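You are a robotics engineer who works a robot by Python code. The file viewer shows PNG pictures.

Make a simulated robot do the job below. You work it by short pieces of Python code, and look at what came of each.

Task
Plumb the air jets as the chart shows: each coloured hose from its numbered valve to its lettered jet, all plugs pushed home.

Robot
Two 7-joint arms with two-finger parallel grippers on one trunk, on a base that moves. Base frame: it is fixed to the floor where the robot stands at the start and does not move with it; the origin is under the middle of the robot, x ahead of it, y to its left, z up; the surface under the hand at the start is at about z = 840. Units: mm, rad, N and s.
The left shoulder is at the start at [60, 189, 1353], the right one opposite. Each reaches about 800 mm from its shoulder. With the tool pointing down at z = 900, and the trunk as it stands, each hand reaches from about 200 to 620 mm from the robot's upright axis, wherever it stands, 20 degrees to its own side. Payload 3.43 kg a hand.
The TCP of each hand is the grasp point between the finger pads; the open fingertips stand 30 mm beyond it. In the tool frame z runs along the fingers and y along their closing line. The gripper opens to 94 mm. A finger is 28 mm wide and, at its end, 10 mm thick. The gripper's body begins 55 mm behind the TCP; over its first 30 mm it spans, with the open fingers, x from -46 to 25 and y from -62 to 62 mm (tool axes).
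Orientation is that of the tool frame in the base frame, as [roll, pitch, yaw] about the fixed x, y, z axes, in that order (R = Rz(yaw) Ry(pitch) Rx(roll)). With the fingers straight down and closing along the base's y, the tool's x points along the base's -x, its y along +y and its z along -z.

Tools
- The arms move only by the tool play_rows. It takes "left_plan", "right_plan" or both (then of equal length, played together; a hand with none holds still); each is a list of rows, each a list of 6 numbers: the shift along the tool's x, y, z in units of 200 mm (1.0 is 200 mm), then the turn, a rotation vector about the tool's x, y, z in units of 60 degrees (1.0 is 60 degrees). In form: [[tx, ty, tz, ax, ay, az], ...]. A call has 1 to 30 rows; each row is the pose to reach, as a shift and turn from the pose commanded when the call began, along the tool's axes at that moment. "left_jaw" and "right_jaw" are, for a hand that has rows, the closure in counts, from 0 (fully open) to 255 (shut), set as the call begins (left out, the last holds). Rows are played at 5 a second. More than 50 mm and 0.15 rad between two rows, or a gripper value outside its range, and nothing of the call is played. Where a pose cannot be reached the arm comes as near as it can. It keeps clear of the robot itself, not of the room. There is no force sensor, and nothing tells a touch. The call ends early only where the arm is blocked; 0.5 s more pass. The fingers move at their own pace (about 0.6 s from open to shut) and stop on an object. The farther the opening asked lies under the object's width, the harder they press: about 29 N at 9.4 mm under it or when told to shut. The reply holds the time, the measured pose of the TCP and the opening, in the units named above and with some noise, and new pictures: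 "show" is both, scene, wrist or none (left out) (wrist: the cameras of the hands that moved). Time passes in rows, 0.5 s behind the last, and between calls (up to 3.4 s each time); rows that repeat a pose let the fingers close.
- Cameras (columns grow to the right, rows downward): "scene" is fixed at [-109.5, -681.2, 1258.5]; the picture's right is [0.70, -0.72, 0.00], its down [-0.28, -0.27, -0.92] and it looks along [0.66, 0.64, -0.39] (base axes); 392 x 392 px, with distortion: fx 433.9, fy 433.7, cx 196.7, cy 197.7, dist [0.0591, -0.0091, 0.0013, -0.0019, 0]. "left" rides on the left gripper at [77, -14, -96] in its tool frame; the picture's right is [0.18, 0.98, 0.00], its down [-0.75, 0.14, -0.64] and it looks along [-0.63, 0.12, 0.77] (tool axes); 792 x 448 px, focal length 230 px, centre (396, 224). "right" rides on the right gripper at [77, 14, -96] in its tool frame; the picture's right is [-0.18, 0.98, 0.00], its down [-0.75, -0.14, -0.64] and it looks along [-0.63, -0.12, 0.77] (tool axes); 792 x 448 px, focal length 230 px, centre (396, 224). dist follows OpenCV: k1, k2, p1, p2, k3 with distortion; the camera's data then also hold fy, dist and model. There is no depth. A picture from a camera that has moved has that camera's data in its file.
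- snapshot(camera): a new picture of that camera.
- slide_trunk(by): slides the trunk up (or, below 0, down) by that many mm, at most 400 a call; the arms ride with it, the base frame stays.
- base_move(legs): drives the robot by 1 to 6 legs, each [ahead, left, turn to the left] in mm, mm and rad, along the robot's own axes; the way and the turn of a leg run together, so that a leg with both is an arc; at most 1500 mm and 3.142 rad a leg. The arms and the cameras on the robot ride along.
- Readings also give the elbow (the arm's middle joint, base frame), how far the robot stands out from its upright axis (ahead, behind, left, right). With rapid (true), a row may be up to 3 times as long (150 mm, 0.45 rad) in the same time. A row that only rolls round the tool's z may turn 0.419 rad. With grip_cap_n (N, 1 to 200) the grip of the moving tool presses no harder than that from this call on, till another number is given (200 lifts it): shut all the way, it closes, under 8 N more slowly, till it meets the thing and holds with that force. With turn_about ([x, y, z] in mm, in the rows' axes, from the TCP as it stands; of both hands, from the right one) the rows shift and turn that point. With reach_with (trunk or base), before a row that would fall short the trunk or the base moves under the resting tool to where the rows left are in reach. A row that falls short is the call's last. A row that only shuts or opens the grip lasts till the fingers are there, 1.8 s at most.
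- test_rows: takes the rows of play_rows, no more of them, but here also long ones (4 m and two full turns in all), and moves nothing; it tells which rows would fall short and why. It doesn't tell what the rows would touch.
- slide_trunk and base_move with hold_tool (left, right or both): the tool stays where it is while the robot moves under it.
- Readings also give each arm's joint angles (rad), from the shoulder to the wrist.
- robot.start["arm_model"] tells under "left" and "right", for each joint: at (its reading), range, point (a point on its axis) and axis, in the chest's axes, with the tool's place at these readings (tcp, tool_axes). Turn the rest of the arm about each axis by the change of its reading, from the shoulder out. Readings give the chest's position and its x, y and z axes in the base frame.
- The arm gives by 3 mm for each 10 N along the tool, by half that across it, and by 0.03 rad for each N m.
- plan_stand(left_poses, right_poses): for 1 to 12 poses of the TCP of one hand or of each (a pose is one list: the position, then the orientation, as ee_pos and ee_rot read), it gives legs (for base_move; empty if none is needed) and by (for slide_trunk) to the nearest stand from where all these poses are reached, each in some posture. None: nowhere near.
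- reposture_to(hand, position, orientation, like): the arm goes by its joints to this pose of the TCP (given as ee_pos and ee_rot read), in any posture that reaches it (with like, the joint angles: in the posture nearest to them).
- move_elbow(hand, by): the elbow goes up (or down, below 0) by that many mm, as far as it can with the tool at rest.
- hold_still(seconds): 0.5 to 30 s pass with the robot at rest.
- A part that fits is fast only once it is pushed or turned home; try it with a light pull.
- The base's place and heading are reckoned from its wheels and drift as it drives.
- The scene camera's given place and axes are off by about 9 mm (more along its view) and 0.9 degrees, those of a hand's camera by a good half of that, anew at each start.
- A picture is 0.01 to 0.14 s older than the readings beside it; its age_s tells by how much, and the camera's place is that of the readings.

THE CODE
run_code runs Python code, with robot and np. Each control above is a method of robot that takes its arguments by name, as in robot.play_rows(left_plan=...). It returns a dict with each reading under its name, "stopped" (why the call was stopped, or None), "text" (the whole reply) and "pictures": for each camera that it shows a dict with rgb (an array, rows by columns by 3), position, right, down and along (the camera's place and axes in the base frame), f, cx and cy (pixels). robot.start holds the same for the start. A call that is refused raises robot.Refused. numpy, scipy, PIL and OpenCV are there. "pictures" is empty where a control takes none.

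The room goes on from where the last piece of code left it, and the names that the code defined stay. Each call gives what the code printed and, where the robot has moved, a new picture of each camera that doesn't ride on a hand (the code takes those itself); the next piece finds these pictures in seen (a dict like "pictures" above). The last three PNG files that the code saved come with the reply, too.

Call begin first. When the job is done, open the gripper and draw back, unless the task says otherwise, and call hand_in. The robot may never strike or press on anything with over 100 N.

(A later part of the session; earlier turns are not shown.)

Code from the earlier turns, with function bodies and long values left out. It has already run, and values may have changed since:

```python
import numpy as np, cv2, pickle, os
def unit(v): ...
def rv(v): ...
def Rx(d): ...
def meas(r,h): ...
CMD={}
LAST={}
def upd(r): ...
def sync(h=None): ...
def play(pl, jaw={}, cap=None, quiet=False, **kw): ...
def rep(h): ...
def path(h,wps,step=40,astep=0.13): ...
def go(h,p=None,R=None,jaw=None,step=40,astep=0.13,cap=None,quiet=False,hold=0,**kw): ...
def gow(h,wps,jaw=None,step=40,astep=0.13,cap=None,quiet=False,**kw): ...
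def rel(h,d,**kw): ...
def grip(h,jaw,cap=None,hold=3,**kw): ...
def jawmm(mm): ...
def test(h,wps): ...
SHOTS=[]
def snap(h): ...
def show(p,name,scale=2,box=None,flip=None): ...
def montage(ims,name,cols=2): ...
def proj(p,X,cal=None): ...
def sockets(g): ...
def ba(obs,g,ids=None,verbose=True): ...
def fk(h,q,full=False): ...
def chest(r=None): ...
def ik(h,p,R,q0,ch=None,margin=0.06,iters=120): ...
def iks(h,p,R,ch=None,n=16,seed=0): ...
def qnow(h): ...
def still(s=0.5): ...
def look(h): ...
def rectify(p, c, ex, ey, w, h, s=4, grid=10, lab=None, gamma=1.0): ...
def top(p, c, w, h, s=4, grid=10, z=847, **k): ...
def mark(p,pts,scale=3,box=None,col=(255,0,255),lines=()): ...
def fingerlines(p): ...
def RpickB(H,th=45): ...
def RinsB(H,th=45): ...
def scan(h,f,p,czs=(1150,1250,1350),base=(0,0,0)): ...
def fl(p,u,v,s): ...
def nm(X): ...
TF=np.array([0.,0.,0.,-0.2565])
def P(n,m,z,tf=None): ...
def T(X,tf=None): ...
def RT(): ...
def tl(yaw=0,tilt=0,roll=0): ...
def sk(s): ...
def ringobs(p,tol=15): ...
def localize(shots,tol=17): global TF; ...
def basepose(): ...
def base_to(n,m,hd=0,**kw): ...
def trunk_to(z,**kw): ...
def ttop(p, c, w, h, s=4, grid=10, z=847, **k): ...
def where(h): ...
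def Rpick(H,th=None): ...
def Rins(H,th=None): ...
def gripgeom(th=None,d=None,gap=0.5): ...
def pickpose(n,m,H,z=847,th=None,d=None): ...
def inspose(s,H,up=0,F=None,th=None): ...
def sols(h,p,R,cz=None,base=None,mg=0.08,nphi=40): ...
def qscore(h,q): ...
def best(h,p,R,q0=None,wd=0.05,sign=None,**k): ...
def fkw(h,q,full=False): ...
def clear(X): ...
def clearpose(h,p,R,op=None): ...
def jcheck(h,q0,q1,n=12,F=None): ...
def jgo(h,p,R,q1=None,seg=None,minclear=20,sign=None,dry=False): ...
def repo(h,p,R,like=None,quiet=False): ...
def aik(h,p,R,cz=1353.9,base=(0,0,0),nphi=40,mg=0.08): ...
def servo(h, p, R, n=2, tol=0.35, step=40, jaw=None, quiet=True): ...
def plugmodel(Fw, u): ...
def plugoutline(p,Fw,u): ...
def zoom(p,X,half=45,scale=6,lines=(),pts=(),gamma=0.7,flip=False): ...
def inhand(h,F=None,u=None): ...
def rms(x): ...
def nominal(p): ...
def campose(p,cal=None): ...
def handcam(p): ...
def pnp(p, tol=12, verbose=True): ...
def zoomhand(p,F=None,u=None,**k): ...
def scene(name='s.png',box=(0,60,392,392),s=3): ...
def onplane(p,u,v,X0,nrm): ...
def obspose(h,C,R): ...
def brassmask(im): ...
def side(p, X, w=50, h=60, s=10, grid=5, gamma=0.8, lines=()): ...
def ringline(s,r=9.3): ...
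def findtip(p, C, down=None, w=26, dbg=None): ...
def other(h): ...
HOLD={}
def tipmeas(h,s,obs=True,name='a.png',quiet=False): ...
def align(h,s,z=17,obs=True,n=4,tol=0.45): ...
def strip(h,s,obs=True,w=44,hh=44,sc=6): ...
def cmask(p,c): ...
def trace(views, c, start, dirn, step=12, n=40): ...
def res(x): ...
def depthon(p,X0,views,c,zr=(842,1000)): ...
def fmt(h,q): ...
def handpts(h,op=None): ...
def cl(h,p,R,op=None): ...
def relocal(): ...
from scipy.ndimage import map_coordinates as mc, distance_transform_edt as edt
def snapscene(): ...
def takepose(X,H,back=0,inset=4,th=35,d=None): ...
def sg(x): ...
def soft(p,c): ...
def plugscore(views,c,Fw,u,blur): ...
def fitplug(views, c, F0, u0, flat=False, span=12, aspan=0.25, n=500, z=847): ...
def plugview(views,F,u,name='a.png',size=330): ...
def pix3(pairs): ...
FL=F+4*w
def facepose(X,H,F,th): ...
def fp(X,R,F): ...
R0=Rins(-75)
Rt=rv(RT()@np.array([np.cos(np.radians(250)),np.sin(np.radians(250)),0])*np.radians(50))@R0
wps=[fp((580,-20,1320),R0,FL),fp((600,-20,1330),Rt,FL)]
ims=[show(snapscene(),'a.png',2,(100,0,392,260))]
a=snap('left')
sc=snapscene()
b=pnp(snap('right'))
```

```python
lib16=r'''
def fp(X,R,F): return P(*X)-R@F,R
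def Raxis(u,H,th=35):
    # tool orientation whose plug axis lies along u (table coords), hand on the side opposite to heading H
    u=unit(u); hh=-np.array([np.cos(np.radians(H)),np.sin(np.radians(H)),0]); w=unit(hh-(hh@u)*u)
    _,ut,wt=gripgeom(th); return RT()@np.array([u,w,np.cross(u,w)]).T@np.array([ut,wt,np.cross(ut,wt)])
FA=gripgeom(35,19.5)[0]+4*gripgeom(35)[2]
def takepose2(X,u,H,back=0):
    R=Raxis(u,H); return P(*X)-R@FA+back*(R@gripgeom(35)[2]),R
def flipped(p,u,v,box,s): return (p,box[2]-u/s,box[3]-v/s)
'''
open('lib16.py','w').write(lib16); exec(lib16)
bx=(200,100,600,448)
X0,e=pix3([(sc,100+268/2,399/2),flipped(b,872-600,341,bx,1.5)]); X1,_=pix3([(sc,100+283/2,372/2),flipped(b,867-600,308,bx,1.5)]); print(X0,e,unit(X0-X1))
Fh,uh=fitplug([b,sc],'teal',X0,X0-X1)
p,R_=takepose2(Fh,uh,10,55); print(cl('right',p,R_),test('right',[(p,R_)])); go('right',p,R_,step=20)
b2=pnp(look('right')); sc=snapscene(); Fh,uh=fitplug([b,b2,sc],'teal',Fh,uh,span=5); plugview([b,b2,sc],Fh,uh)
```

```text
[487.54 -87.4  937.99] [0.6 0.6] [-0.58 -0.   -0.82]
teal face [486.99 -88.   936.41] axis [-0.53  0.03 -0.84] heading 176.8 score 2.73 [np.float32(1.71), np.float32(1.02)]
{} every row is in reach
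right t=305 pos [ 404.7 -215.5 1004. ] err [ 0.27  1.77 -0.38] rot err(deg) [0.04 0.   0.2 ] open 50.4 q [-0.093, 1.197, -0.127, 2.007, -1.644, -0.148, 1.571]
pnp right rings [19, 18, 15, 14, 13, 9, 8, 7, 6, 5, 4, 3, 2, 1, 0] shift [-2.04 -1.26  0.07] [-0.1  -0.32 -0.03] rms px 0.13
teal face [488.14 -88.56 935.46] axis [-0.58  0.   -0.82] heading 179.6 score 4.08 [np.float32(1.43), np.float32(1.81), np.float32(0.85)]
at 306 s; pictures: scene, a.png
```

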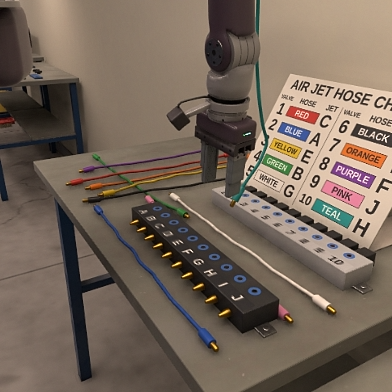

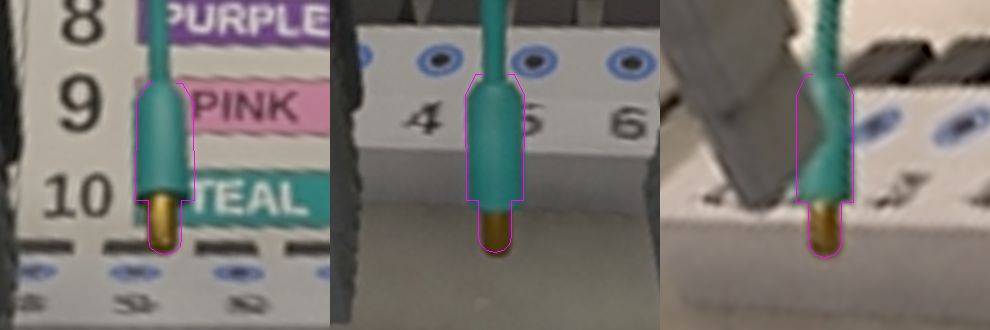

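```python
go('right',*takepose2(Fh,uh,10,0),jaw=jawmm(40),step=10,hold=1)
grip('right',255,hold=5); b=look('right')
u35=gripgeom(35)[1]
ims=[zoomhand(b,FA,u35,scale=4)]
pl={'right':path('right',[fp((450,-90,1000),Rins(0),FA),fp((390,-90,990),Rins(0),FA)],8,0.06),'left':path('left',[fp((570,-130,1150),Rins(-75),FA),fp((600,-140,1000),Rins(-75),FA)],12)}
play(pl); still(1)
ims.append(show(snapscene(),'a.png',2.2,(40,40,392,340))); montage(ims,'a.png')
```

```text
right t=307 pos [ 455.  -216.6  973.4] err [ 0.16  0.96 -1.52] rot err(deg) [ 0.08 -0.05 -0.1 ] open 40.3 q [-0.12, 1.389, -0.234, 1.737, -2.658, -0.278, 2.625]
right t=309 pos [ 455.3 -216.5  973.5] err [ 0.46  1.06 -1.42] rot err(deg) [ 0.14 -0.   -0.16] open 12.5 q [-0.12, 1.389, -0.234, 1.735, -2.662, -0.281, 2.628]
TEXT: ['right hand out of reach, approached as far as the arm can: row 14 (row 14: joint 3, 7 at its end (1 is at the shoulder); short by 9.0 mm and 0.017 rad)']
right t=314 pos [ 384.1 -193.8 1034.4] err [ 47.11 -10.34   8.57] rot err(deg) [-0.61  0.92 -0.4 ] open 12.4 q [-0.365, 1.415, -0.473, 2.583, 0.265, -0.967, 0.15]
left t=314 pos [ 510.6 -240.7 1228. ] err [-31.93  30.34 180.63] rot err(deg) [ 0.11  0.12 -0.09] open 12.6 q [-0.421, 0.764, 0.195, 1.365, -2.234, -0.602, 1.538]
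Traceback (most recent call last):
  File "code58", line 7, in <module>
    play(pl); still(1)
    ~~~~^^^^
RuntimeError: fell short
at 314 s; pictures: scene
```

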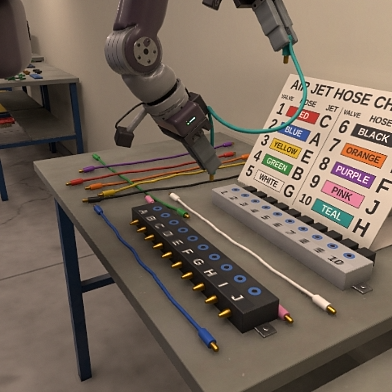

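```python
p,R_=fp((440,-90,1000),Rins(0),FA); q1=best('right',p,R_,sign=-1,wd=0.02); jgo('right',p,R_,q1,seg=3)
pl={'right':path('right',[fp((400,-110,990),Rins(0),FA)],8,0.06),'left':path('left',[fp((590,-140,1040),Rins(-75),FA)],12)}
play(pl)
trunk_to(1300,hold_tool='both')
base_to(30,-100); relocal()
print(where('left'),where('right'))
scene(box=(40,40,392,340),s=2.5)
```

```text
jgo [-0.36  1.42 -0.47  2.58  0.27 -0.97  0.15] -> [-0.34  0.9   0.49  2.07  0.24 -0.92  0.13] {'table': 163, 'jets': 125, 'valves': 174, 'tubs': 322, 'wall': 459, 'chart': 292}
NOTE posture differs [-0.35  1.39 -0.45  2.57  0.25 -0.96  0.14] [-0.35  1.07  0.17  2.24  0.25 -0.94  0.14]
right t=319 pos [ 387.5 -195.8 1036.1] err [2.2  0.54 0.27] rot err(deg) [-0.    0.47 -0.31] open 12.6 q [-0.342, 1.421, -0.473, 2.583, 0.236, -0.981, 0.155]
NOTE posture differs [-0.34  1.42 -0.47  2.58  0.24 -0.98  0.15] [-0.34  0.9   0.49  2.07  0.24 -0.92  0.13]
right t=322 pos [ 341.8 -204.9 1026.3] err [0.3  0.46 0.47] rot err(deg) [ 0.08  0.21 -0.1 ] open 12.6 q [-0.314, 1.408, -0.239, 2.583, 0.192, -1.204, 0.194]
left t=322 pos [ 536.1 -269.8 1076. ] err [1.2  0.01 0.17] rot err(deg) [ 0.11  0.22 -0.15] open 12.6 q [-0.431, 1.241, 0.169, 1.002, -2.121, -0.546, 1.414]
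chest [  29.1   11.1 1300.4] None
base [  27.02 -101.36    0.26] None
TF [1.6159, -1.2651, -0.0058, -0.2606] shift [ 0.7  -0.58  0.21] n [0, 3] rms 0.06
[ 591.33 -241.32 1075.91] [ 387.15 -230.88 1025.61]
at 327 s; pictures: scene, s.png
```

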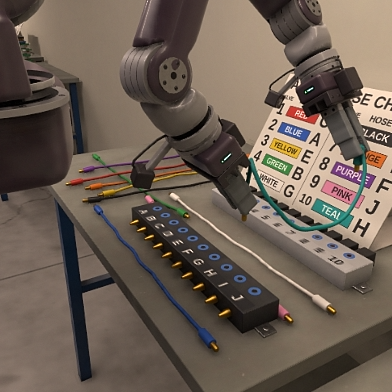

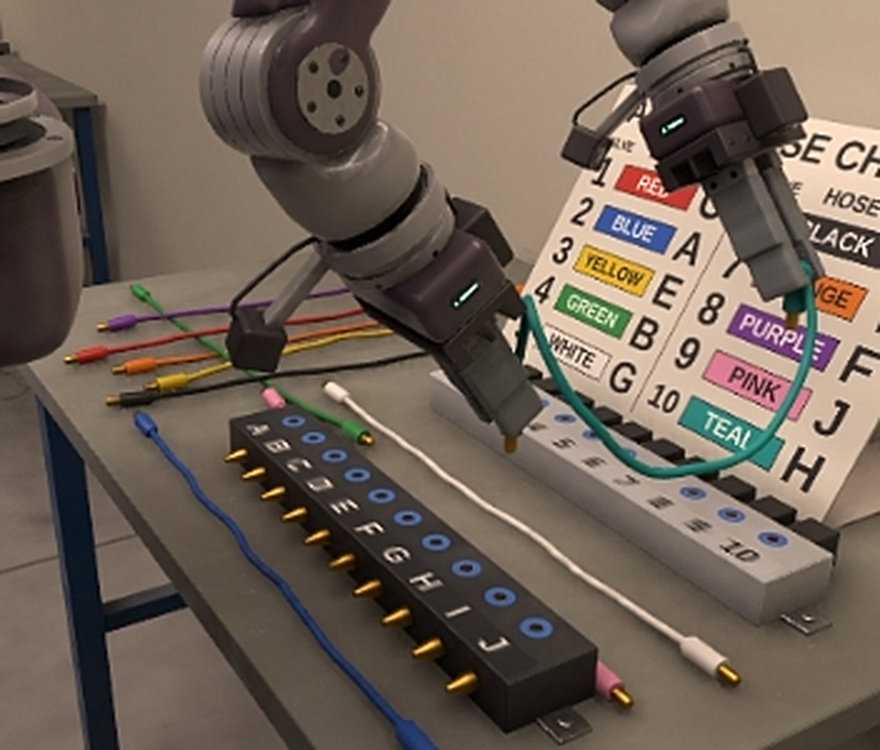

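```python
def elbow(h,by):
    r=upd(robot.move_elbow(hand=h,by=by)); print('elbow',h,qnow(h),r['stopped']); 
    if np.linalg.norm(meas(r,h)[0]-CMD[h][0])>5: print('resync'); sync(h)
elbow('right',150)
pl={'right':path('right',[fp((410,-200,1090),tl(-5,25),FA)],10,0.06),'left':path('left',[fp(sk(10)+[0,0,60],Rins(-75),FA)],10)}
print(test('right',pl['right'][-1:]),test('left',pl['left'][-1:]))
play(pl); still()
a=snap('left'); b=snap('right')
montage([show(snapscene(),'a.png',2,(100,0,392,300)),show(b,'a.png',1.2,(150,0,700,448),flip=1)],'a.png')
```

```text
elbow right [-0.31  0.76  0.27  2.51  0.21 -1.    0.15] None
every row is in reach every row is in reach
right t=331 pos [ 335.3 -295.8 1129.5] err [0.   0.39 0.85] rot err(deg) [ 0.17  0.08 -0.15] open 12.6 q [-0.414, 0.4, -0.089, 2.583, 0.983, -0.246, -0.503]
left t=331 pos [ 513.5 -397.1  973.7] err [ 0.27 -0.15  0.16] rot err(deg) [-0.12  0.12  0.03] open 12.6 q [-0.443, 1.36, -0.007, 1.037, -2.152, -0.553, 1.461]
at 332 s; pictures: scene, a.png
```

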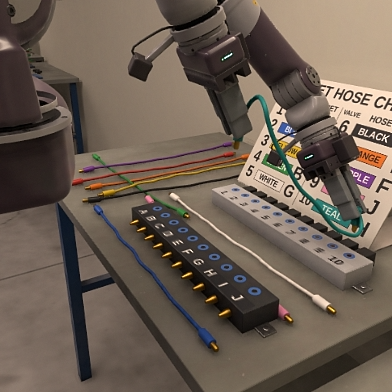

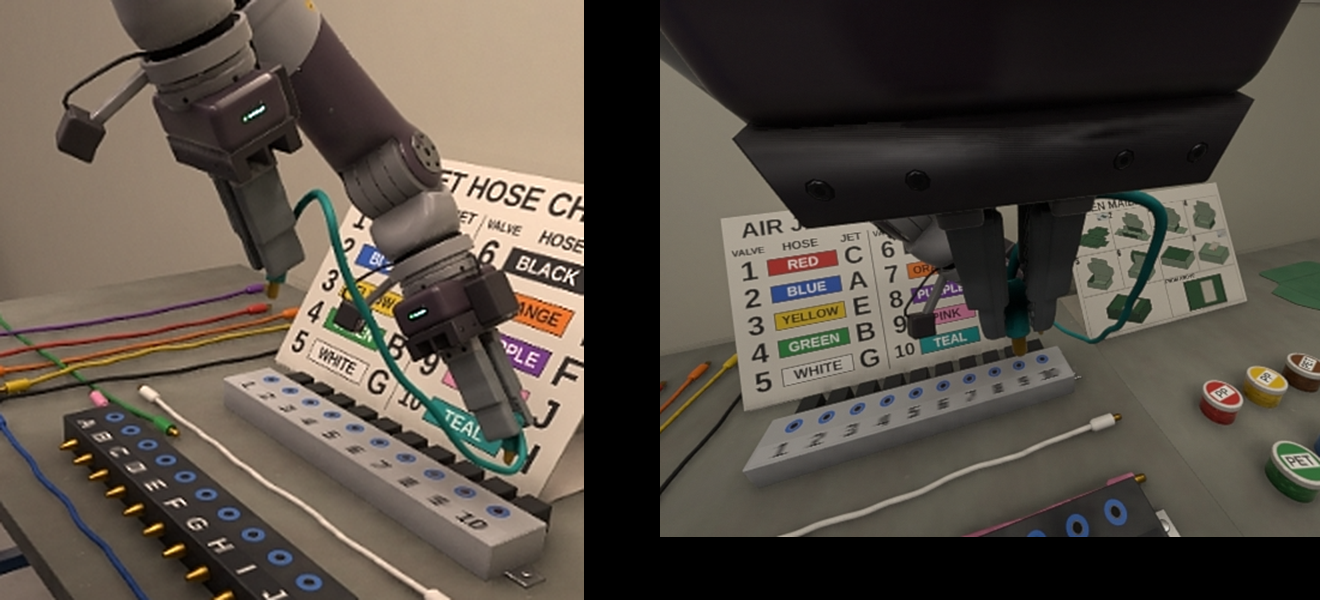

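```python
pl={'right':path('right',[fp((440,-215,985),tl(12,28),FA)],10,0.06),'left':path('left',[fp(sk(10)+[0,0,28],Rins(-75),FA)],8)}
print(test('right',pl['right'][-1:]))
play(pl)
HOLD.clear(); HOLD['C']=FA+9.5*u35
off,msg=tipmeas('left',10)
show(SHOTS[-1],'b.png',1.2,(150,0,700,448),flip=1)
```

```text
every row is in reach
right t=338 pos [ 356.2 -322.  1022.8] err [-1.53 -0.32 -0.19] rot err(deg) [-0.14 -0.13 -0.21] open 12.6 q [-0.209, 0.668, 0.211, 2.372, 0.007, -0.602, -0.002]
left t=338 pos [ 514.7 -398.   941.8] err [ 1.47 -1.05  0.26] rot err(deg) [ 0.05  0.07 -0.05] open 12.6 q [-0.443, 1.44, -0.01, 0.967, -2.142, -0.548, 1.449]
face offset n,m,z [ 1.16 -1.27 28.21] 2 views, miss 0.1, in hand [ 5.    0.38 -1.25] rings [2, 2]
at 339 s; pictures: scene, a.png, b.png
```

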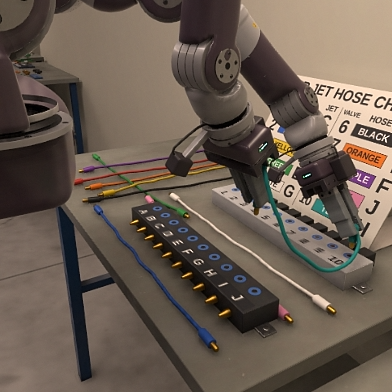

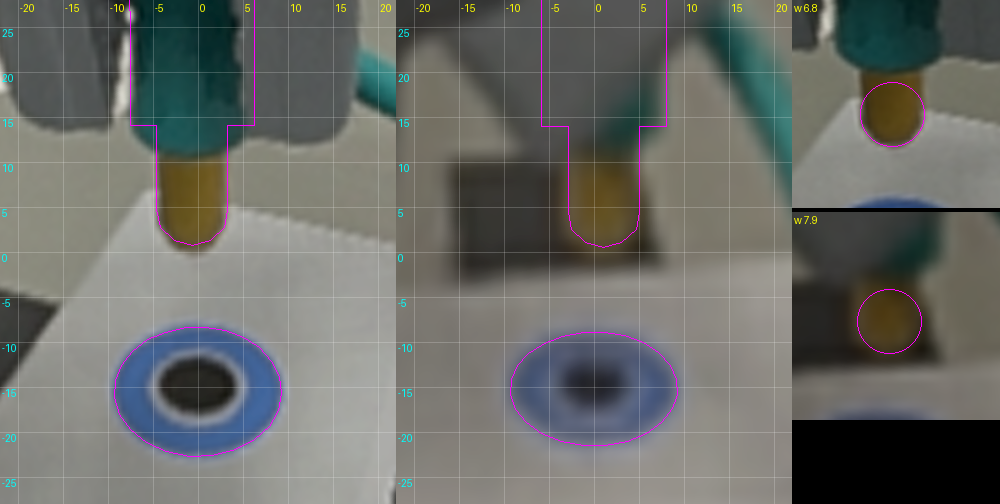

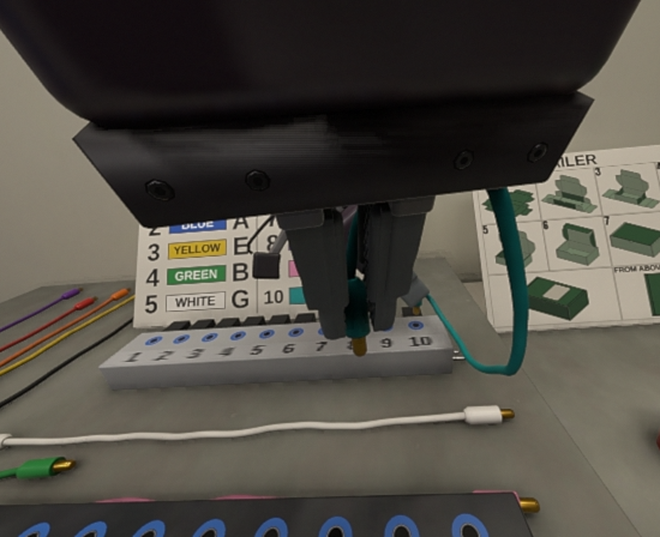

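```python
lib17=r'''
def strip(h,s,obs=True,w=44,hh=44,sc=6):
    a=pnp(snap(h),verbose=False); S3=P(*sk(s)); ims=[side(a,S3+[0,0,12],w,hh,sc,lines=[ringline(s)])[0]]
    if obs: b=pnp(snap(other(h)),verbose=False); ims.append(side(b,S3+[0,0,12],w,hh,sc,lines=[ringline(s)])[0])
    return ims,a
def push(h,s,z0,obs=True):
    # z0: present height of the plug's face over the socket. Guarded push, light pull, final press.
    c0=CMD[h][0].copy(); a=pnp(snap(h),verbose=False); o0=campose(a)[0]; m0=meas(LAST['r'],h)[0]; cols=[]; log=[]
    def step(d,keep=False):
        go(h,c0-[0,0,d],None,step=4,quiet=True,hold=2); ims,a=strip(h,s,obs and keep)
        tc=(o0-campose(a)[0])[2]; tm=(m0-meas(LAST['r'],h)[0])[2]; t=0.7*tc+0.3*tm if len(ringobs(a,12)) else tm
        log.append('%.1f:%.1f'%(z0-d,z0-t))
        if keep: cols.append(ims)
        return t
    ok=False; prev=0
    for f in (12,9,6,2,-2,-4.5,-6.5,-8,-9.5):
        t=step(z0-f,keep=(f==6)); face=z0-t; lag=face-f
        if face>8.5 and lag>3.6: print('JAM at the mouth',log); step(z0-18,True); break
        if f<=-4.5 and (t-prev)<0.6: ok=face<2.5; step(z0-f,True); break
        if lag>8.5: step(z0-f,True); ok=face<2; break
        prev=t
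    else: step(z0-f,True); ok=face<2
    if ok:
        tb=t; step(tb-3.5,True); step(tb+5); step(tb-0.3)
    elif face<=8.5: step(t)
    print('push',s,'ok' if ok else 'NOT HOME','aim:face',log)
    return ok,cols
def release(h,s,cols,op=23,obs=True,name='b.png'):
    grip(h,jawmm(op),hold=3,quiet=True); R=CMD[h][1]
    rel(h,-R[:,2]*28+R[:,0]*8+[0,0,5],step=10,quiet=True); still(); cols=cols+[strip(h,s,obs)[0]]
    montage([c[0] for c in cols]+[c[1] for c in cols if len(c)>1],name,len(cols))
def insert(h,s,obs=True,op=23,z=22):
    off=align(h,s,z,obs,tol=0.5,n=5)
    if np.hypot(*off[:2])>0.9: print('not aligned'); return False
    ok,cols=push(h,s,off[2],obs)
    if ok: release(h,s,cols,op,obs)
    else: montage([c[0] for c in cols]+[c[1] for c in cols if len(c)>1],'b.png',len(cols))
    return ok
def elbow(h,by):
    r=upd(robot.move_elbow(hand=h,by=by)); print('elbow',h,qnow(h),r['stopped'])
    if np.linalg.norm(meas(r,h)[0]-CMD[h][0])>5: print('resync'); sync(h)
'''
open('lib17.py','w').write(lib17); exec(lib17)
insert('left',10)
```

```text
face offset n,m,z [ 1.25 -1.34 28.17] 2 views, miss 0.2, in hand [ 4.96  0.41 -1.22] rings [2, 3]
face offset n,m,z [-0.06  0.28 22.17] 2 views, miss 1.2, in hand [ 4.67  0.52 -2.01] rings [3, 1]
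no rings
push 10 ok aim:face ['12.0:12.2', '9.0:9.2', '6.0:7.5', '2.0:5.0', '-2.0:3.2', '-4.5:-0.8', '-6.5:-1.1', '-6.5:-1.1', '2.4:0.0', '-6.1:-1.0', '-0.8:-0.5']
at 353 s; pictures: scene, a.png, b.png
```

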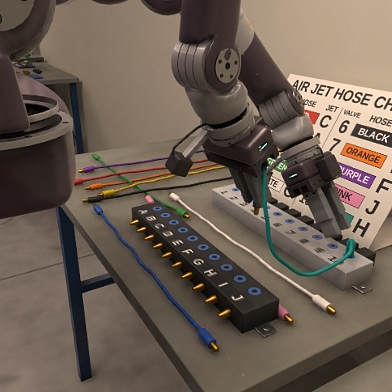

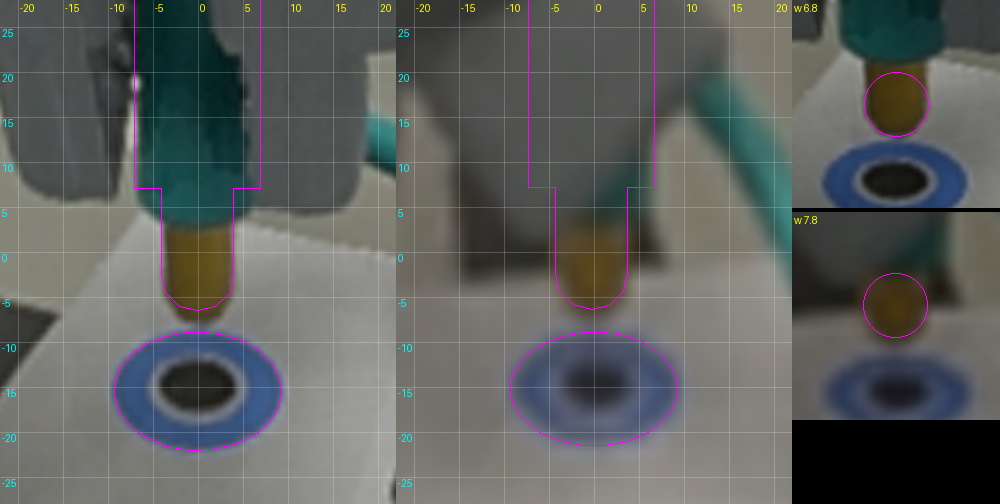

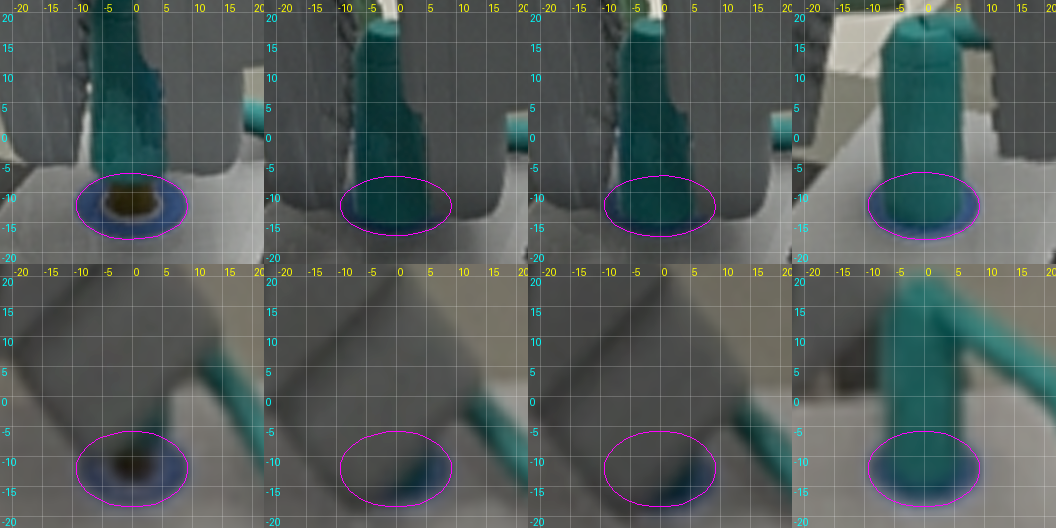

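```python
lib18=r'''
def watchpose(h,s,az,D=260,e=35,off=13):
    X=sk(s)+[0,0,12]; a=np.radians(az); er=np.radians(e); C=X-D*np.array([np.cos(a)*np.cos(er),np.sin(a)*np.cos(er),-np.sin(er)])
    return obspose(h,C,tl(az,90-e-off))
def armpts(h,p,R,q=None):
    X=[handpts(h)@R.T+p]+[p+R@[0,0,z] for z in (0,-30)]
    return np.vstack(X)
def gap(pl,pr):
    A=armpts('left',*pl); B=armpts('right',*pr); return np.linalg.norm(A[:,None]-B[None],axis=2).min().round()
'''
open('lib18.py','w').write(lib18); exec(lib18)
rel('left',RT()@[0,70,70],step=20,quiet=True); grip('left',255,hold=0,quiet=True)
pw=watchpose('left','H',-100); pi=fp(sk('H')+[0,0,30],Rins(0),FA)
print(T(pw[0]),cl('left',*pw),cl('right',*pi),gap(pw,pi),test('left',[pw]),test('right',[pi]))
go('left',*pw); gow('right',[fp(sk('H')+[0,0,70],Rins(0),FA),pi],step=10)
HOLD.clear(); HOLD['C']=FA+9.5*u35
off,msg=tipmeas('right','H')
```

```text
[ 430.54 -106.02 1018.27] {} {'jets': 33} 23.0 every row is in reach every row is in reach
left t=357 pos [ 390.3 -214.6 1017.4] err [ 0.    0.04 -0.86] rot err(deg) [ 0.03 -0.09  0.14] open 0.2 q [-0.164, 0.747, 0.428, 1.712, -1.852, -0.768, 0.368]
right t=360 pos [ 318.8 -286.5  942.3] err [-2.6   0.56 -1.24] rot err(deg) [ 0.04 -0.14  0.11] open 12.6 q [-0.496, 0.948, 0.429, 2.239, 0.321, -1.052, 0.255]
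face offset n,m,z [-1.35  1.1  29.19] own view only rings [7, 7]
at 360 s; pictures: scene, a.png
```

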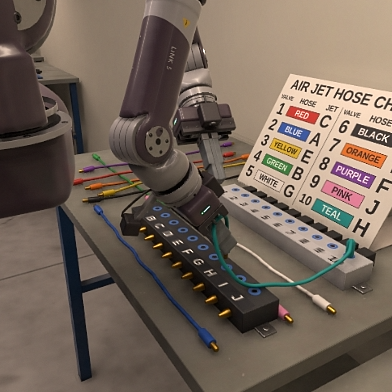

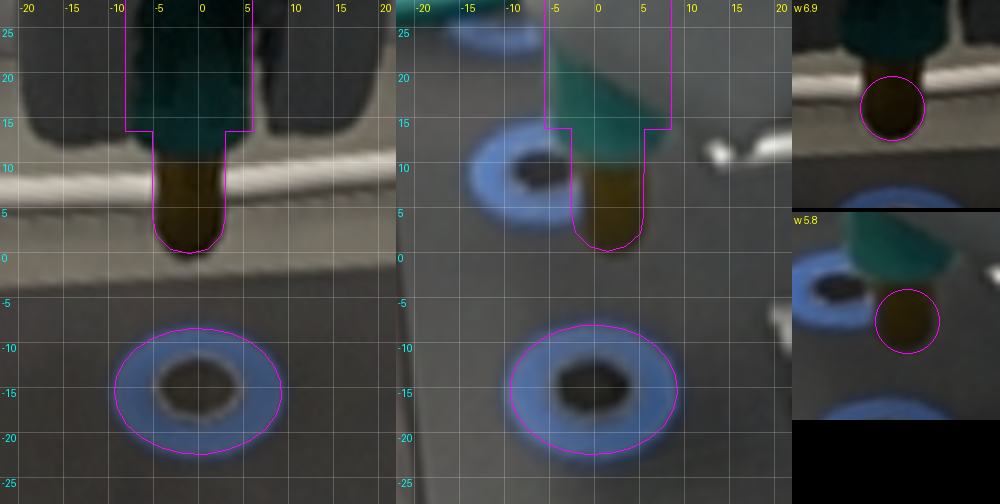

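```python
insert('right','H',z=21)
```

```text
face offset n,m,z [-1.31  1.09 29.19] own view only rings [7, 7]
face offset n,m,z [-0.14  0.43 22.59] 2 views, miss 0.2, in hand [ 4.    0.39 -2.64] rings [7, 7]
face offset n,m,z [ 0.05  0.11 21.75] own view only rings [7, 7]
push H ok aim:face ['12.0:12.3', '9.0:10.7', '6.0:7.3', '2.0:4.8', '-2.0:0.7', '-4.5:-0.2', '-6.5:-0.5', '-6.5:-0.5', '3.0:1.5', '-5.5:-0.6', '-0.2:0.6']
at 376 s; pictures: scene, a.png, b.png
```

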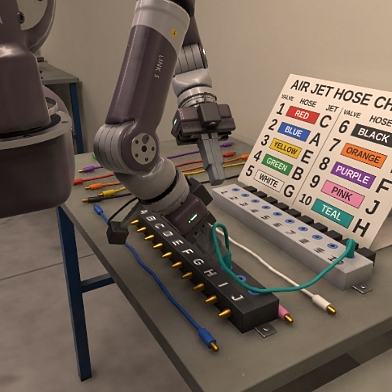

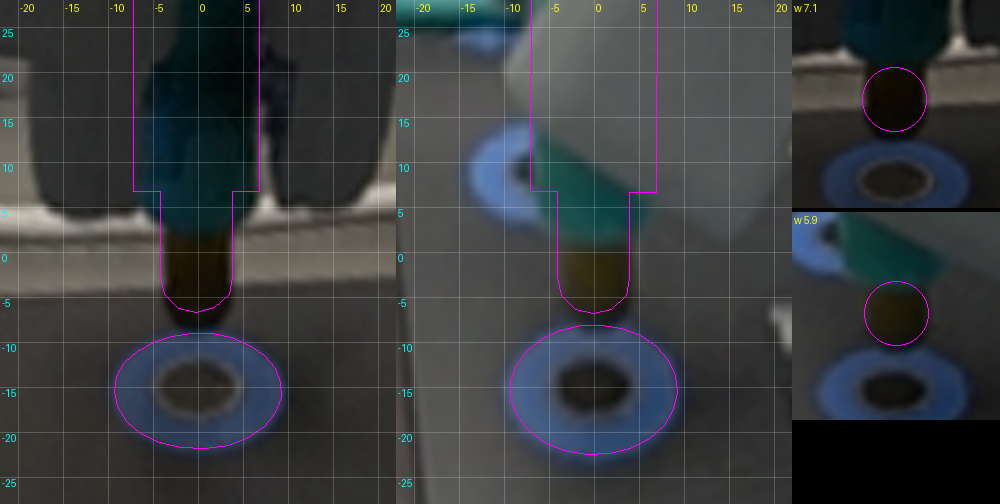

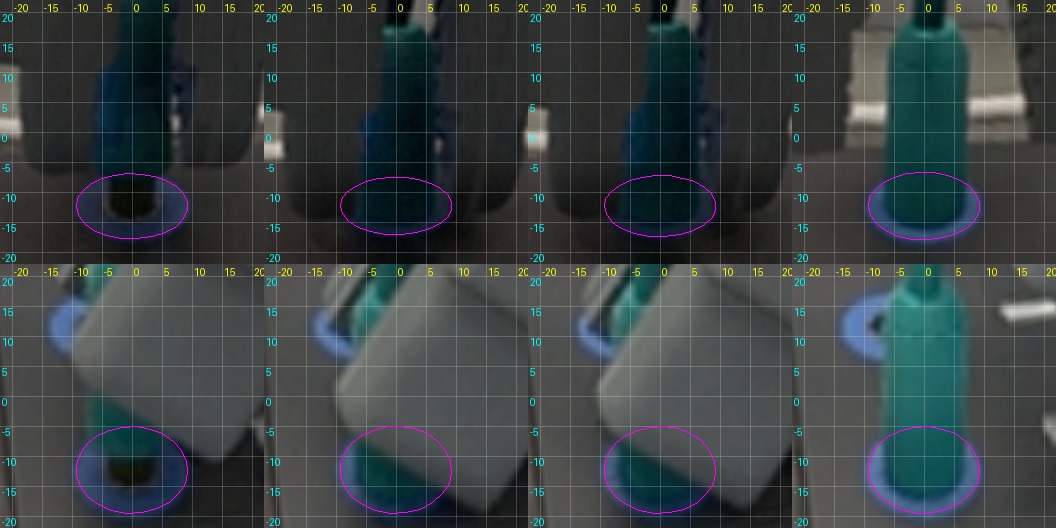

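```python
rel('right',RT()@[-10,0,60],step=20,quiet=True)
go('left',P(500,120,1030),tl(-80,-5),jaw=0)
jgo('right',P(470,-260,1040),tl(0,-8),sign=1); grip('right',0,hold=2,quiet=True)
a,b=relocal()
ttop(b,[470,-240],300,300,3,20,z=880).save('a.png'); ttop(a,[450,160],240,200,3.5,20).save('b.png'); scene(box=(100,150,392,360),s=3)
```

```text
TEXT: ['left hand out of reach, approached as far as the arm can: row 6 (row 6: joint 5 at its end (1 is at the shoulder); short by 23.0 mm and 0.087 rad)']
left t=379 pos [ 484.5  -62.9 1027.7] err [-31.15 -48.75  -2.29] rot err(deg) [-11.38   2.9   -4.4 ] open 94.1 q [0.0, 0.798, 0.094, 1.847, -2.855, -0.431, 1.403]
Traceback (most recent call last):
  File "code65", line 3, in <module>
    go('left',P(500,120,1030),tl(-80,-5),jaw=0)
    ~~^^^^^^^^^^^^^^^^^^^^^^^^^^^^^^^^^^^^^^^^^
RuntimeError: fell short
at 379 s; pictures: scene
```

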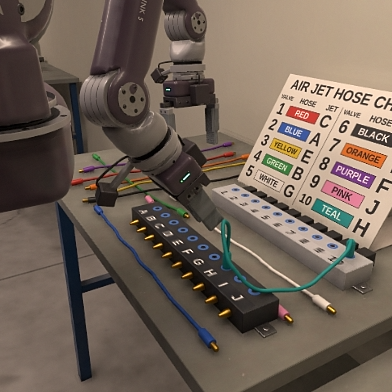

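```python
jgo('left',P(500,120,1030),tl(-80,-5),sign=1)
rel('right',RT()@[30,0,40],step=20,quiet=True)
jgo('right',P(470,-260,1060),tl(0,-8),sign=1); grip('right',0,hold=2,quiet=True)
a,b=relocal()
ttop(b,[470,-240],300,300,2.7,20,z=880).save('a.png'); ttop(a,[450,160],240,200,3,20).save('b.png')
```

```text
jgo [ 0.    0.8   0.09  1.85 -2.85 -0.43  1.4 ] -> [ 0.03  0.81  0.13  1.73 -0.18  0.49 -1.27] {'table': 152, 'jets': 119, 'valves': 115, 'tubs': 463, 'wall': 268, 'chart': 130}
left t=384 pos [ 514.9  -13.5 1029.8] err [-0.75  0.65 -0.19] rot err(deg) [0.11 0.14 0.14] open 94.1 q [0.03, 0.941, -0.161, 1.904, -0.192, 0.478, -1.255]
jgo [-0.49  0.54  0.45  2.41  0.37 -0.85  0.17] -> [-0.07  0.66  0.24  1.7   0.02  0.68  0.06] {'table': 138, 'jets': 100, 'valves': 146, 'tubs': 198, 'wall': 357, 'chart': 254}
right t=388 pos [ 389.5 -373.9 1060.3] err [ 0.75 -0.31  0.31] rot err(deg) [0.34 0.05 0.24] open 22.5 q [-0.065, 0.737, 0.073, 1.813, 0.023, 0.656, 0.045]
TF [0.2617, -2.5629, -0.5581, -0.2587] shift [-0.92 -0.41 -0.55] n [4, 12] rms 0.54
at 389 s; pictures: scene, a.png, b.png
```

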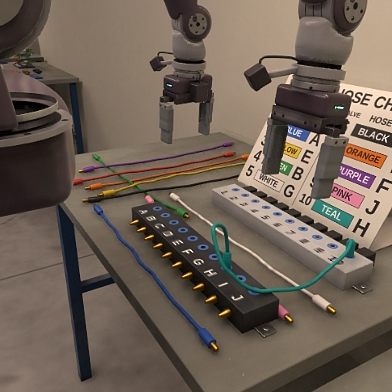

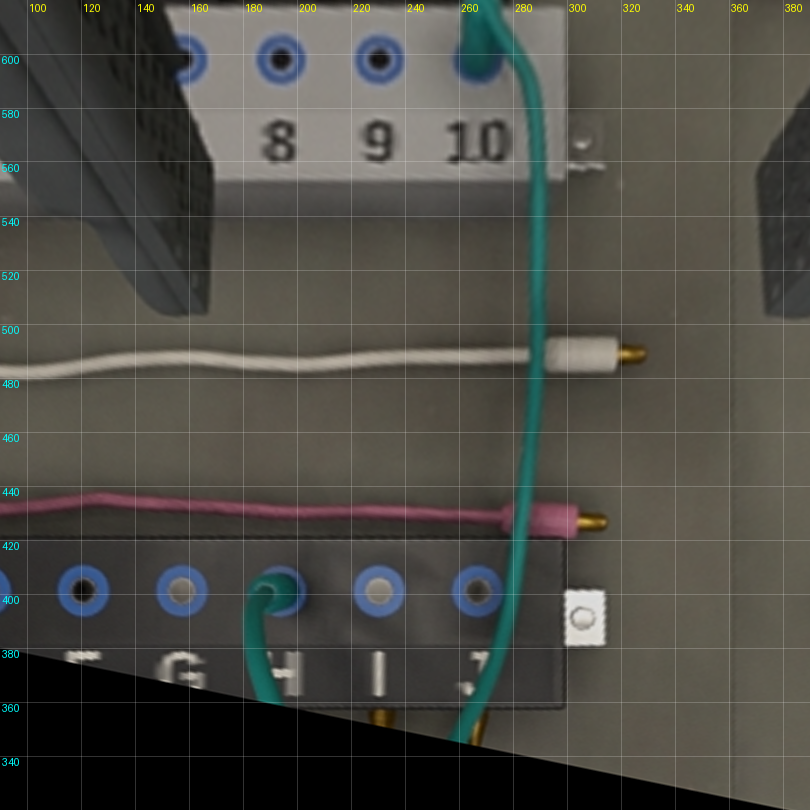

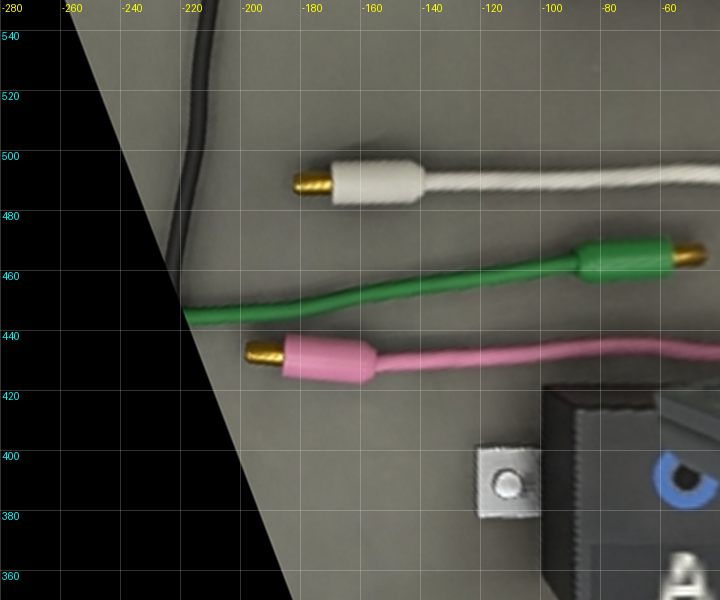

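```python
lib19=r'''
def depthon(p,X0,views,c,zr=(842,1050)):
    o=campose(p)[0]; d=P(*X0)-o; zs=np.arange(*zr,0.5)+TF[2]; X=o+np.outer((zs-o[2])/d[2],d); out=[]
    for v in views:
        m=soft(v,c)>0.5; D=(edt(~m)-edt(m))/2; uv=proj(v,X)*2-0.5
        e=mc(D,[uv[:,1],uv[:,0]],order=1,cval=50); js=[j for j in range(1,len(e)-1) if e[j]<0.3 and e[j]==e[max(0,j-25):j+25].min()]
        out.append([T(X[j]).round().tolist() for j in js][:4])
    return out
'''
open('lib19.py','w').write(lib19); exec(lib19)
sc=snapscene()
for X0 in [(400,-279,880),(440,-285,880),(470,-287,880),(520,-289,880)]: print(depthon(b,X0,[sc],'teal'))
ttop(b,[480,-400],400,400,2,20,z=860).save('a.png'); show(sc,'b.png',4,(180,190,380,350))
```

```text
[[[400.0, -278.0, 885.0]]]
[[[440.0, -285.0, 876.0]]]
[[[472.0, -288.0, 870.0]]]
[[[519.0, -289.0, 882.0]]]
at 389 s; pictures: a.png, b.png
```

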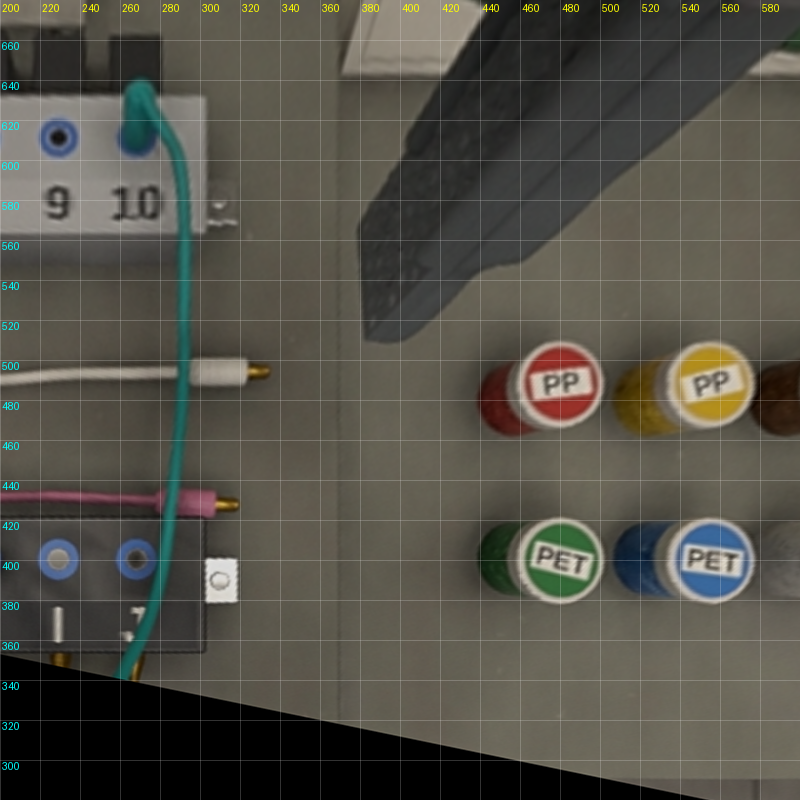

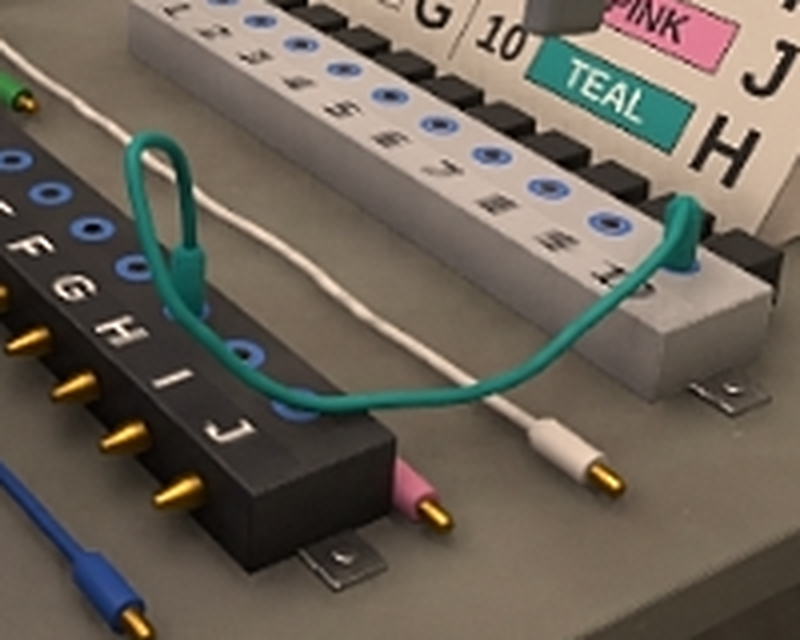

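```python
go('right',P(446,-285.5,960),tl(-5,0),jaw=jawmm(24),quiet=True)
go('right',P(446,-285.5,896),None,step=12)
grip('right',255,cap=8,hold=6)
go('right',P(475,-300,1010),tl(5,0),step=10); ims=[show(snapscene(),'a.png',2.6,(170,130,392,350))]
go('right',P(535,-345,1010),tl(25,0),step=10); ims.append(show(snapscene(),'a.png',2.6,(170,130,392,350))); montage(ims,'a.png')
```

```text
right t=392 pos [ 357.  -392.4  894.5] err [-1.39  0.25 -0.94] rot err(deg) [-0.17  0.12  0.08] open 24.5 q [-0.009, 1.033, 0.284, 1.74, -0.038, 0.084, 0.133]
right t=395 pos [ 358.3 -391.8  895.4] err [-0.09  0.85 -0.04] rot err(deg) [-0.12 -0.08  0.19] open 5.5 q [-0.009, 1.03, 0.283, 1.747, -0.031, 0.079, 0.126]
right t=398 pos [ 383.3 -414.4 1008.5] err [ 0.58 -0.31 -0.94] rot err(deg) [-0.06 -0.16 -0.01] open 5.5 q [0.033, 0.764, 0.188, 1.841, -0.002, 0.34, -0.119]
right t=400 pos [ 429.9 -473.5 1008.7] err [ 0.69 -0.56 -0.74] rot err(deg) [-0.1   0.04 -0.18] open 5.5 q [0.129, 0.92, 0.101, 1.58, -0.002, 0.541, -0.559]
at 400 s; pictures: scene, a.png
```

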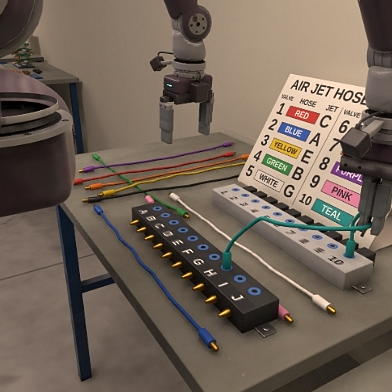

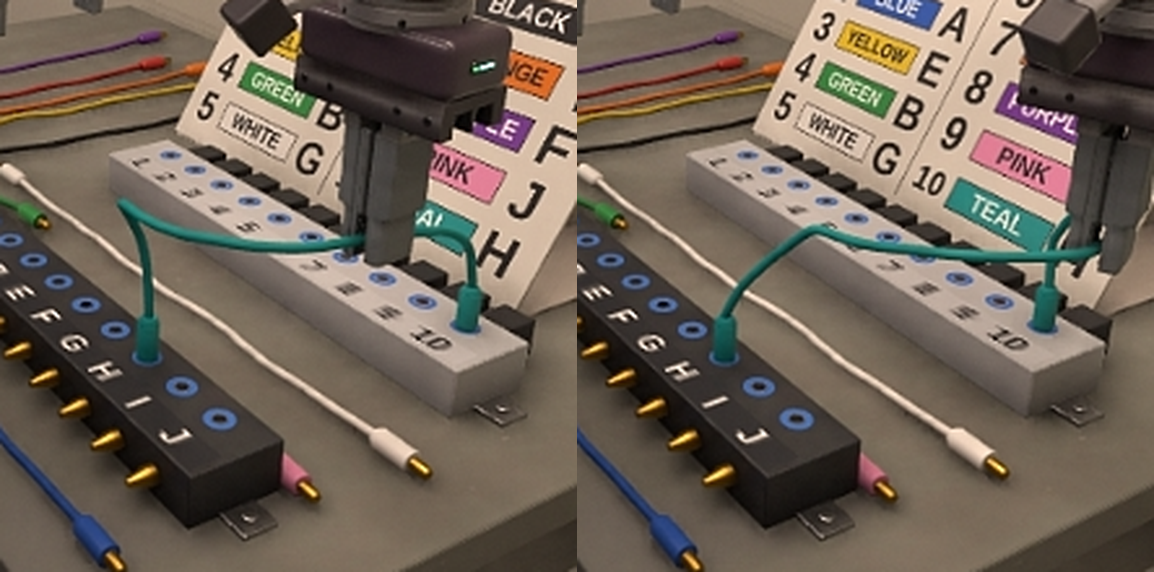

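```python
go('right',P(548,-378,905),tl(30,0),step=10); print(cl('right',*CMD['right']))
grip('right',jawmm(26),cap=200,hold=4,quiet=True)
rel('right',[0,0,120],step=15); still(3)
go('right',P(480,-330,1120),tl(0,-5),jaw=0,quiet=True)
b=look('right')
montage([show(snapscene(),'a.png',2.6,(170,130,392,350)),ttop(b,[500,-290],300,300,1.9,20,z=900)],'a.png')
```

```text
right t=402 pos [ 434.4 -509.1  903.8] err [ 1.06 -0.94 -0.64] rot err(deg) [ 0.28 -0.04 -0.25] open 6.2 q [0.197, 1.227, 0.117, 1.319, 0.007, 0.476, -0.724]
{'table': 35, 'valves': 52, 'tubs': 18}
right t=406 pos [ 434.  -507.5 1023.4] err [ 0.66  0.66 -1.04] rot err(deg) [ 0.28 -0.04 -0.36] open 25.8 q [0.195, 0.925, 0.094, 1.497, 0.007, 0.625, -0.719]
at 411 s; pictures: scene, a.png
```

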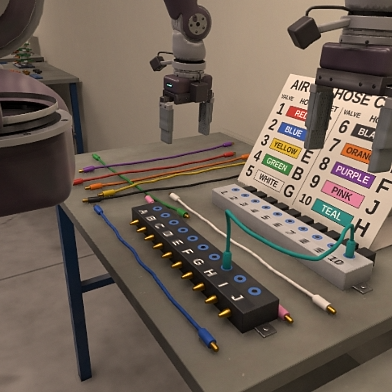

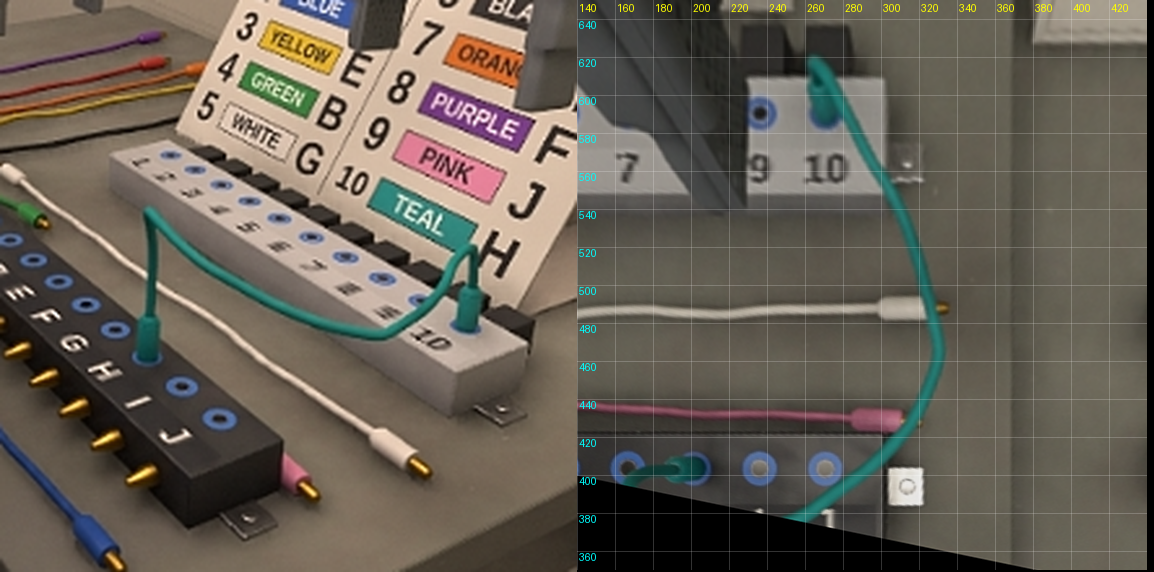

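```python
jgo('left',P(450,330,1100),tl(-40,-5),sign=1)
p,R_=pickpose(432.5,185.5,86,th=48); print(cl('right',p,R_,22),cl('right',p+RT()@[-14,0,0],R_,22))
go('right',P(480,-60,1100),tl(-40,-10),jaw=jawmm(30),quiet=True)
jgo('right',p+[0,0,55],R_,sign=1)
a=look('right')
Fp,up=fitplug([a],'pink',(432.5,185.5,847),(0.07,1,0),flat=True)
ttop(a,[432,170],100,80,7,10).save('a.png')
```

```text
jgo [ 0.03  0.94 -0.16  1.91 -0.19  0.48 -1.25] -> [ 0.54  0.56  0.39  1.46 -0.12  0.77 -1.16] {'table': 160, 'jets': 124, 'valves': 122, 'tubs': 509, 'wall': 336, 'chart': 190}
left t=412 pos [ 519.   201.6 1099.4] err [-0.7   0.25 -0.04] rot err(deg) [-0.13 -0.05  0.19] open 94.1 q [0.548, 0.831, -0.19, 1.82, -0.122, 0.71, -1.148]
{'table': 0, 'jets': 4} {'table': 0, 'jets': 4}
jgo [-0.46  0.77  0.08  1.53  0.21  0.84  1.01] -> [-0.74  1.23  0.24  1.26  1.88  0.51  0.6 ] {'table': 55, 'jets': 59, 'valves': 88, 'tubs': 383, 'wall': 347, 'chart': 225}
right t=418 pos [455.4  35.2 926.3] err [ 0.22  0.28 -0.3 ] rot err(deg) [0.03 0.11 0.37] open 30.1 q [-0.737, 1.199, 0.3, 1.229, 1.869, 0.51, 0.609]
pink face [430.99 184.79 847.  ] axis [0.1  0.99 0.  ] heading 84.0 score 2.06 [np.float32(2.06)]
at 418 s; pictures: scene, a.png
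```

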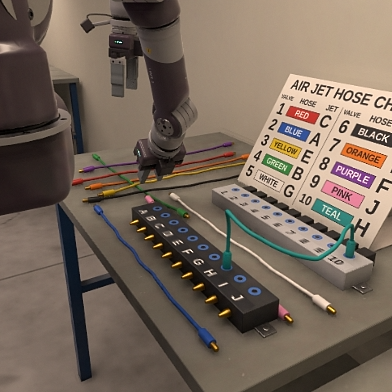

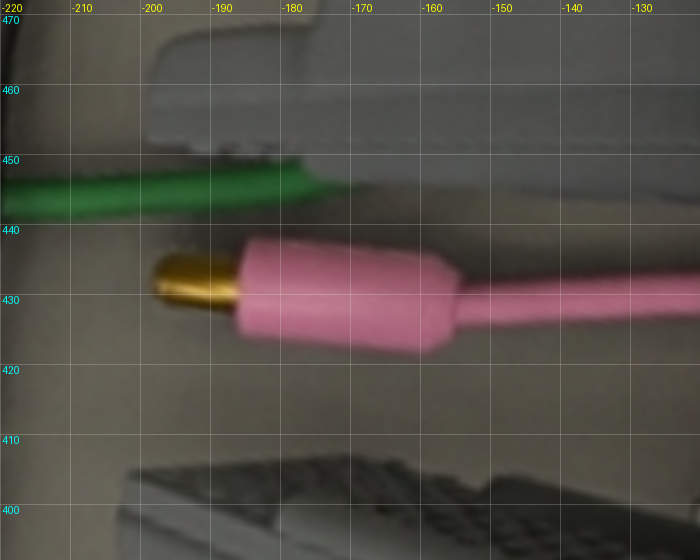

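```python
lib20=r'''
def pick(h,F,H,th=35,nudge=0,op=26,lift=45,d=None,name='a.png'):
    # nudge: sideways shift (to the left of the plug's heading, mm) made 8 mm above the table
    p,R=pickpose(F[0],F[1],H,th=th,d=d); go(h,p+[0,0,24],R,jaw=jawmm(op),step=15,quiet=True,hold=1)
    go(h,p+[0,0,8],R,step=6,quiet=True)
    if nudge:
        p=p+RT()@(nudge*np.array([-np.sin(np.radians(H)),np.cos(np.radians(H)),0])); go(h,p+[0,0,8],R,step=4,quiet=True)
    go(h,p+[0,0,0.2],R,step=3,hold=1); a=look(h)
    grip(h,255,cap=200,hold=4,quiet=True); b=look(h)
    rel(h,[0,0,lift],step=12); c=look(h); Ft,u,_=gripgeom(th,d)
    montage([zoomhand(s,Ft,u,scale=3.5) for s in (a,b,c)],name,3)
    return Ft
'''
open('lib20.py','w').write(lib20); exec(lib20)
FR=pick('right',Fp,85,48,nudge=8,op=24)
```

```text
right t=422 pos [446.4  38.1 873. ] err [0.93 0.57 1.2 ] rot err(deg) [0.13 0.03 0.13] open 23.9 q [-0.756, 1.34, 0.342, 1.087, 1.99, 0.511, 0.515]
right t=426 pos [447.   37.5 916. ] err [ 1.53 -0.03 -0.8 ] rot err(deg) [0.06 0.01 0.09] open 12.5 q [-0.756, 1.185, 0.368, 1.21, 1.976, 0.508, 0.531]
at 426 s; pictures: scene, a.png
```

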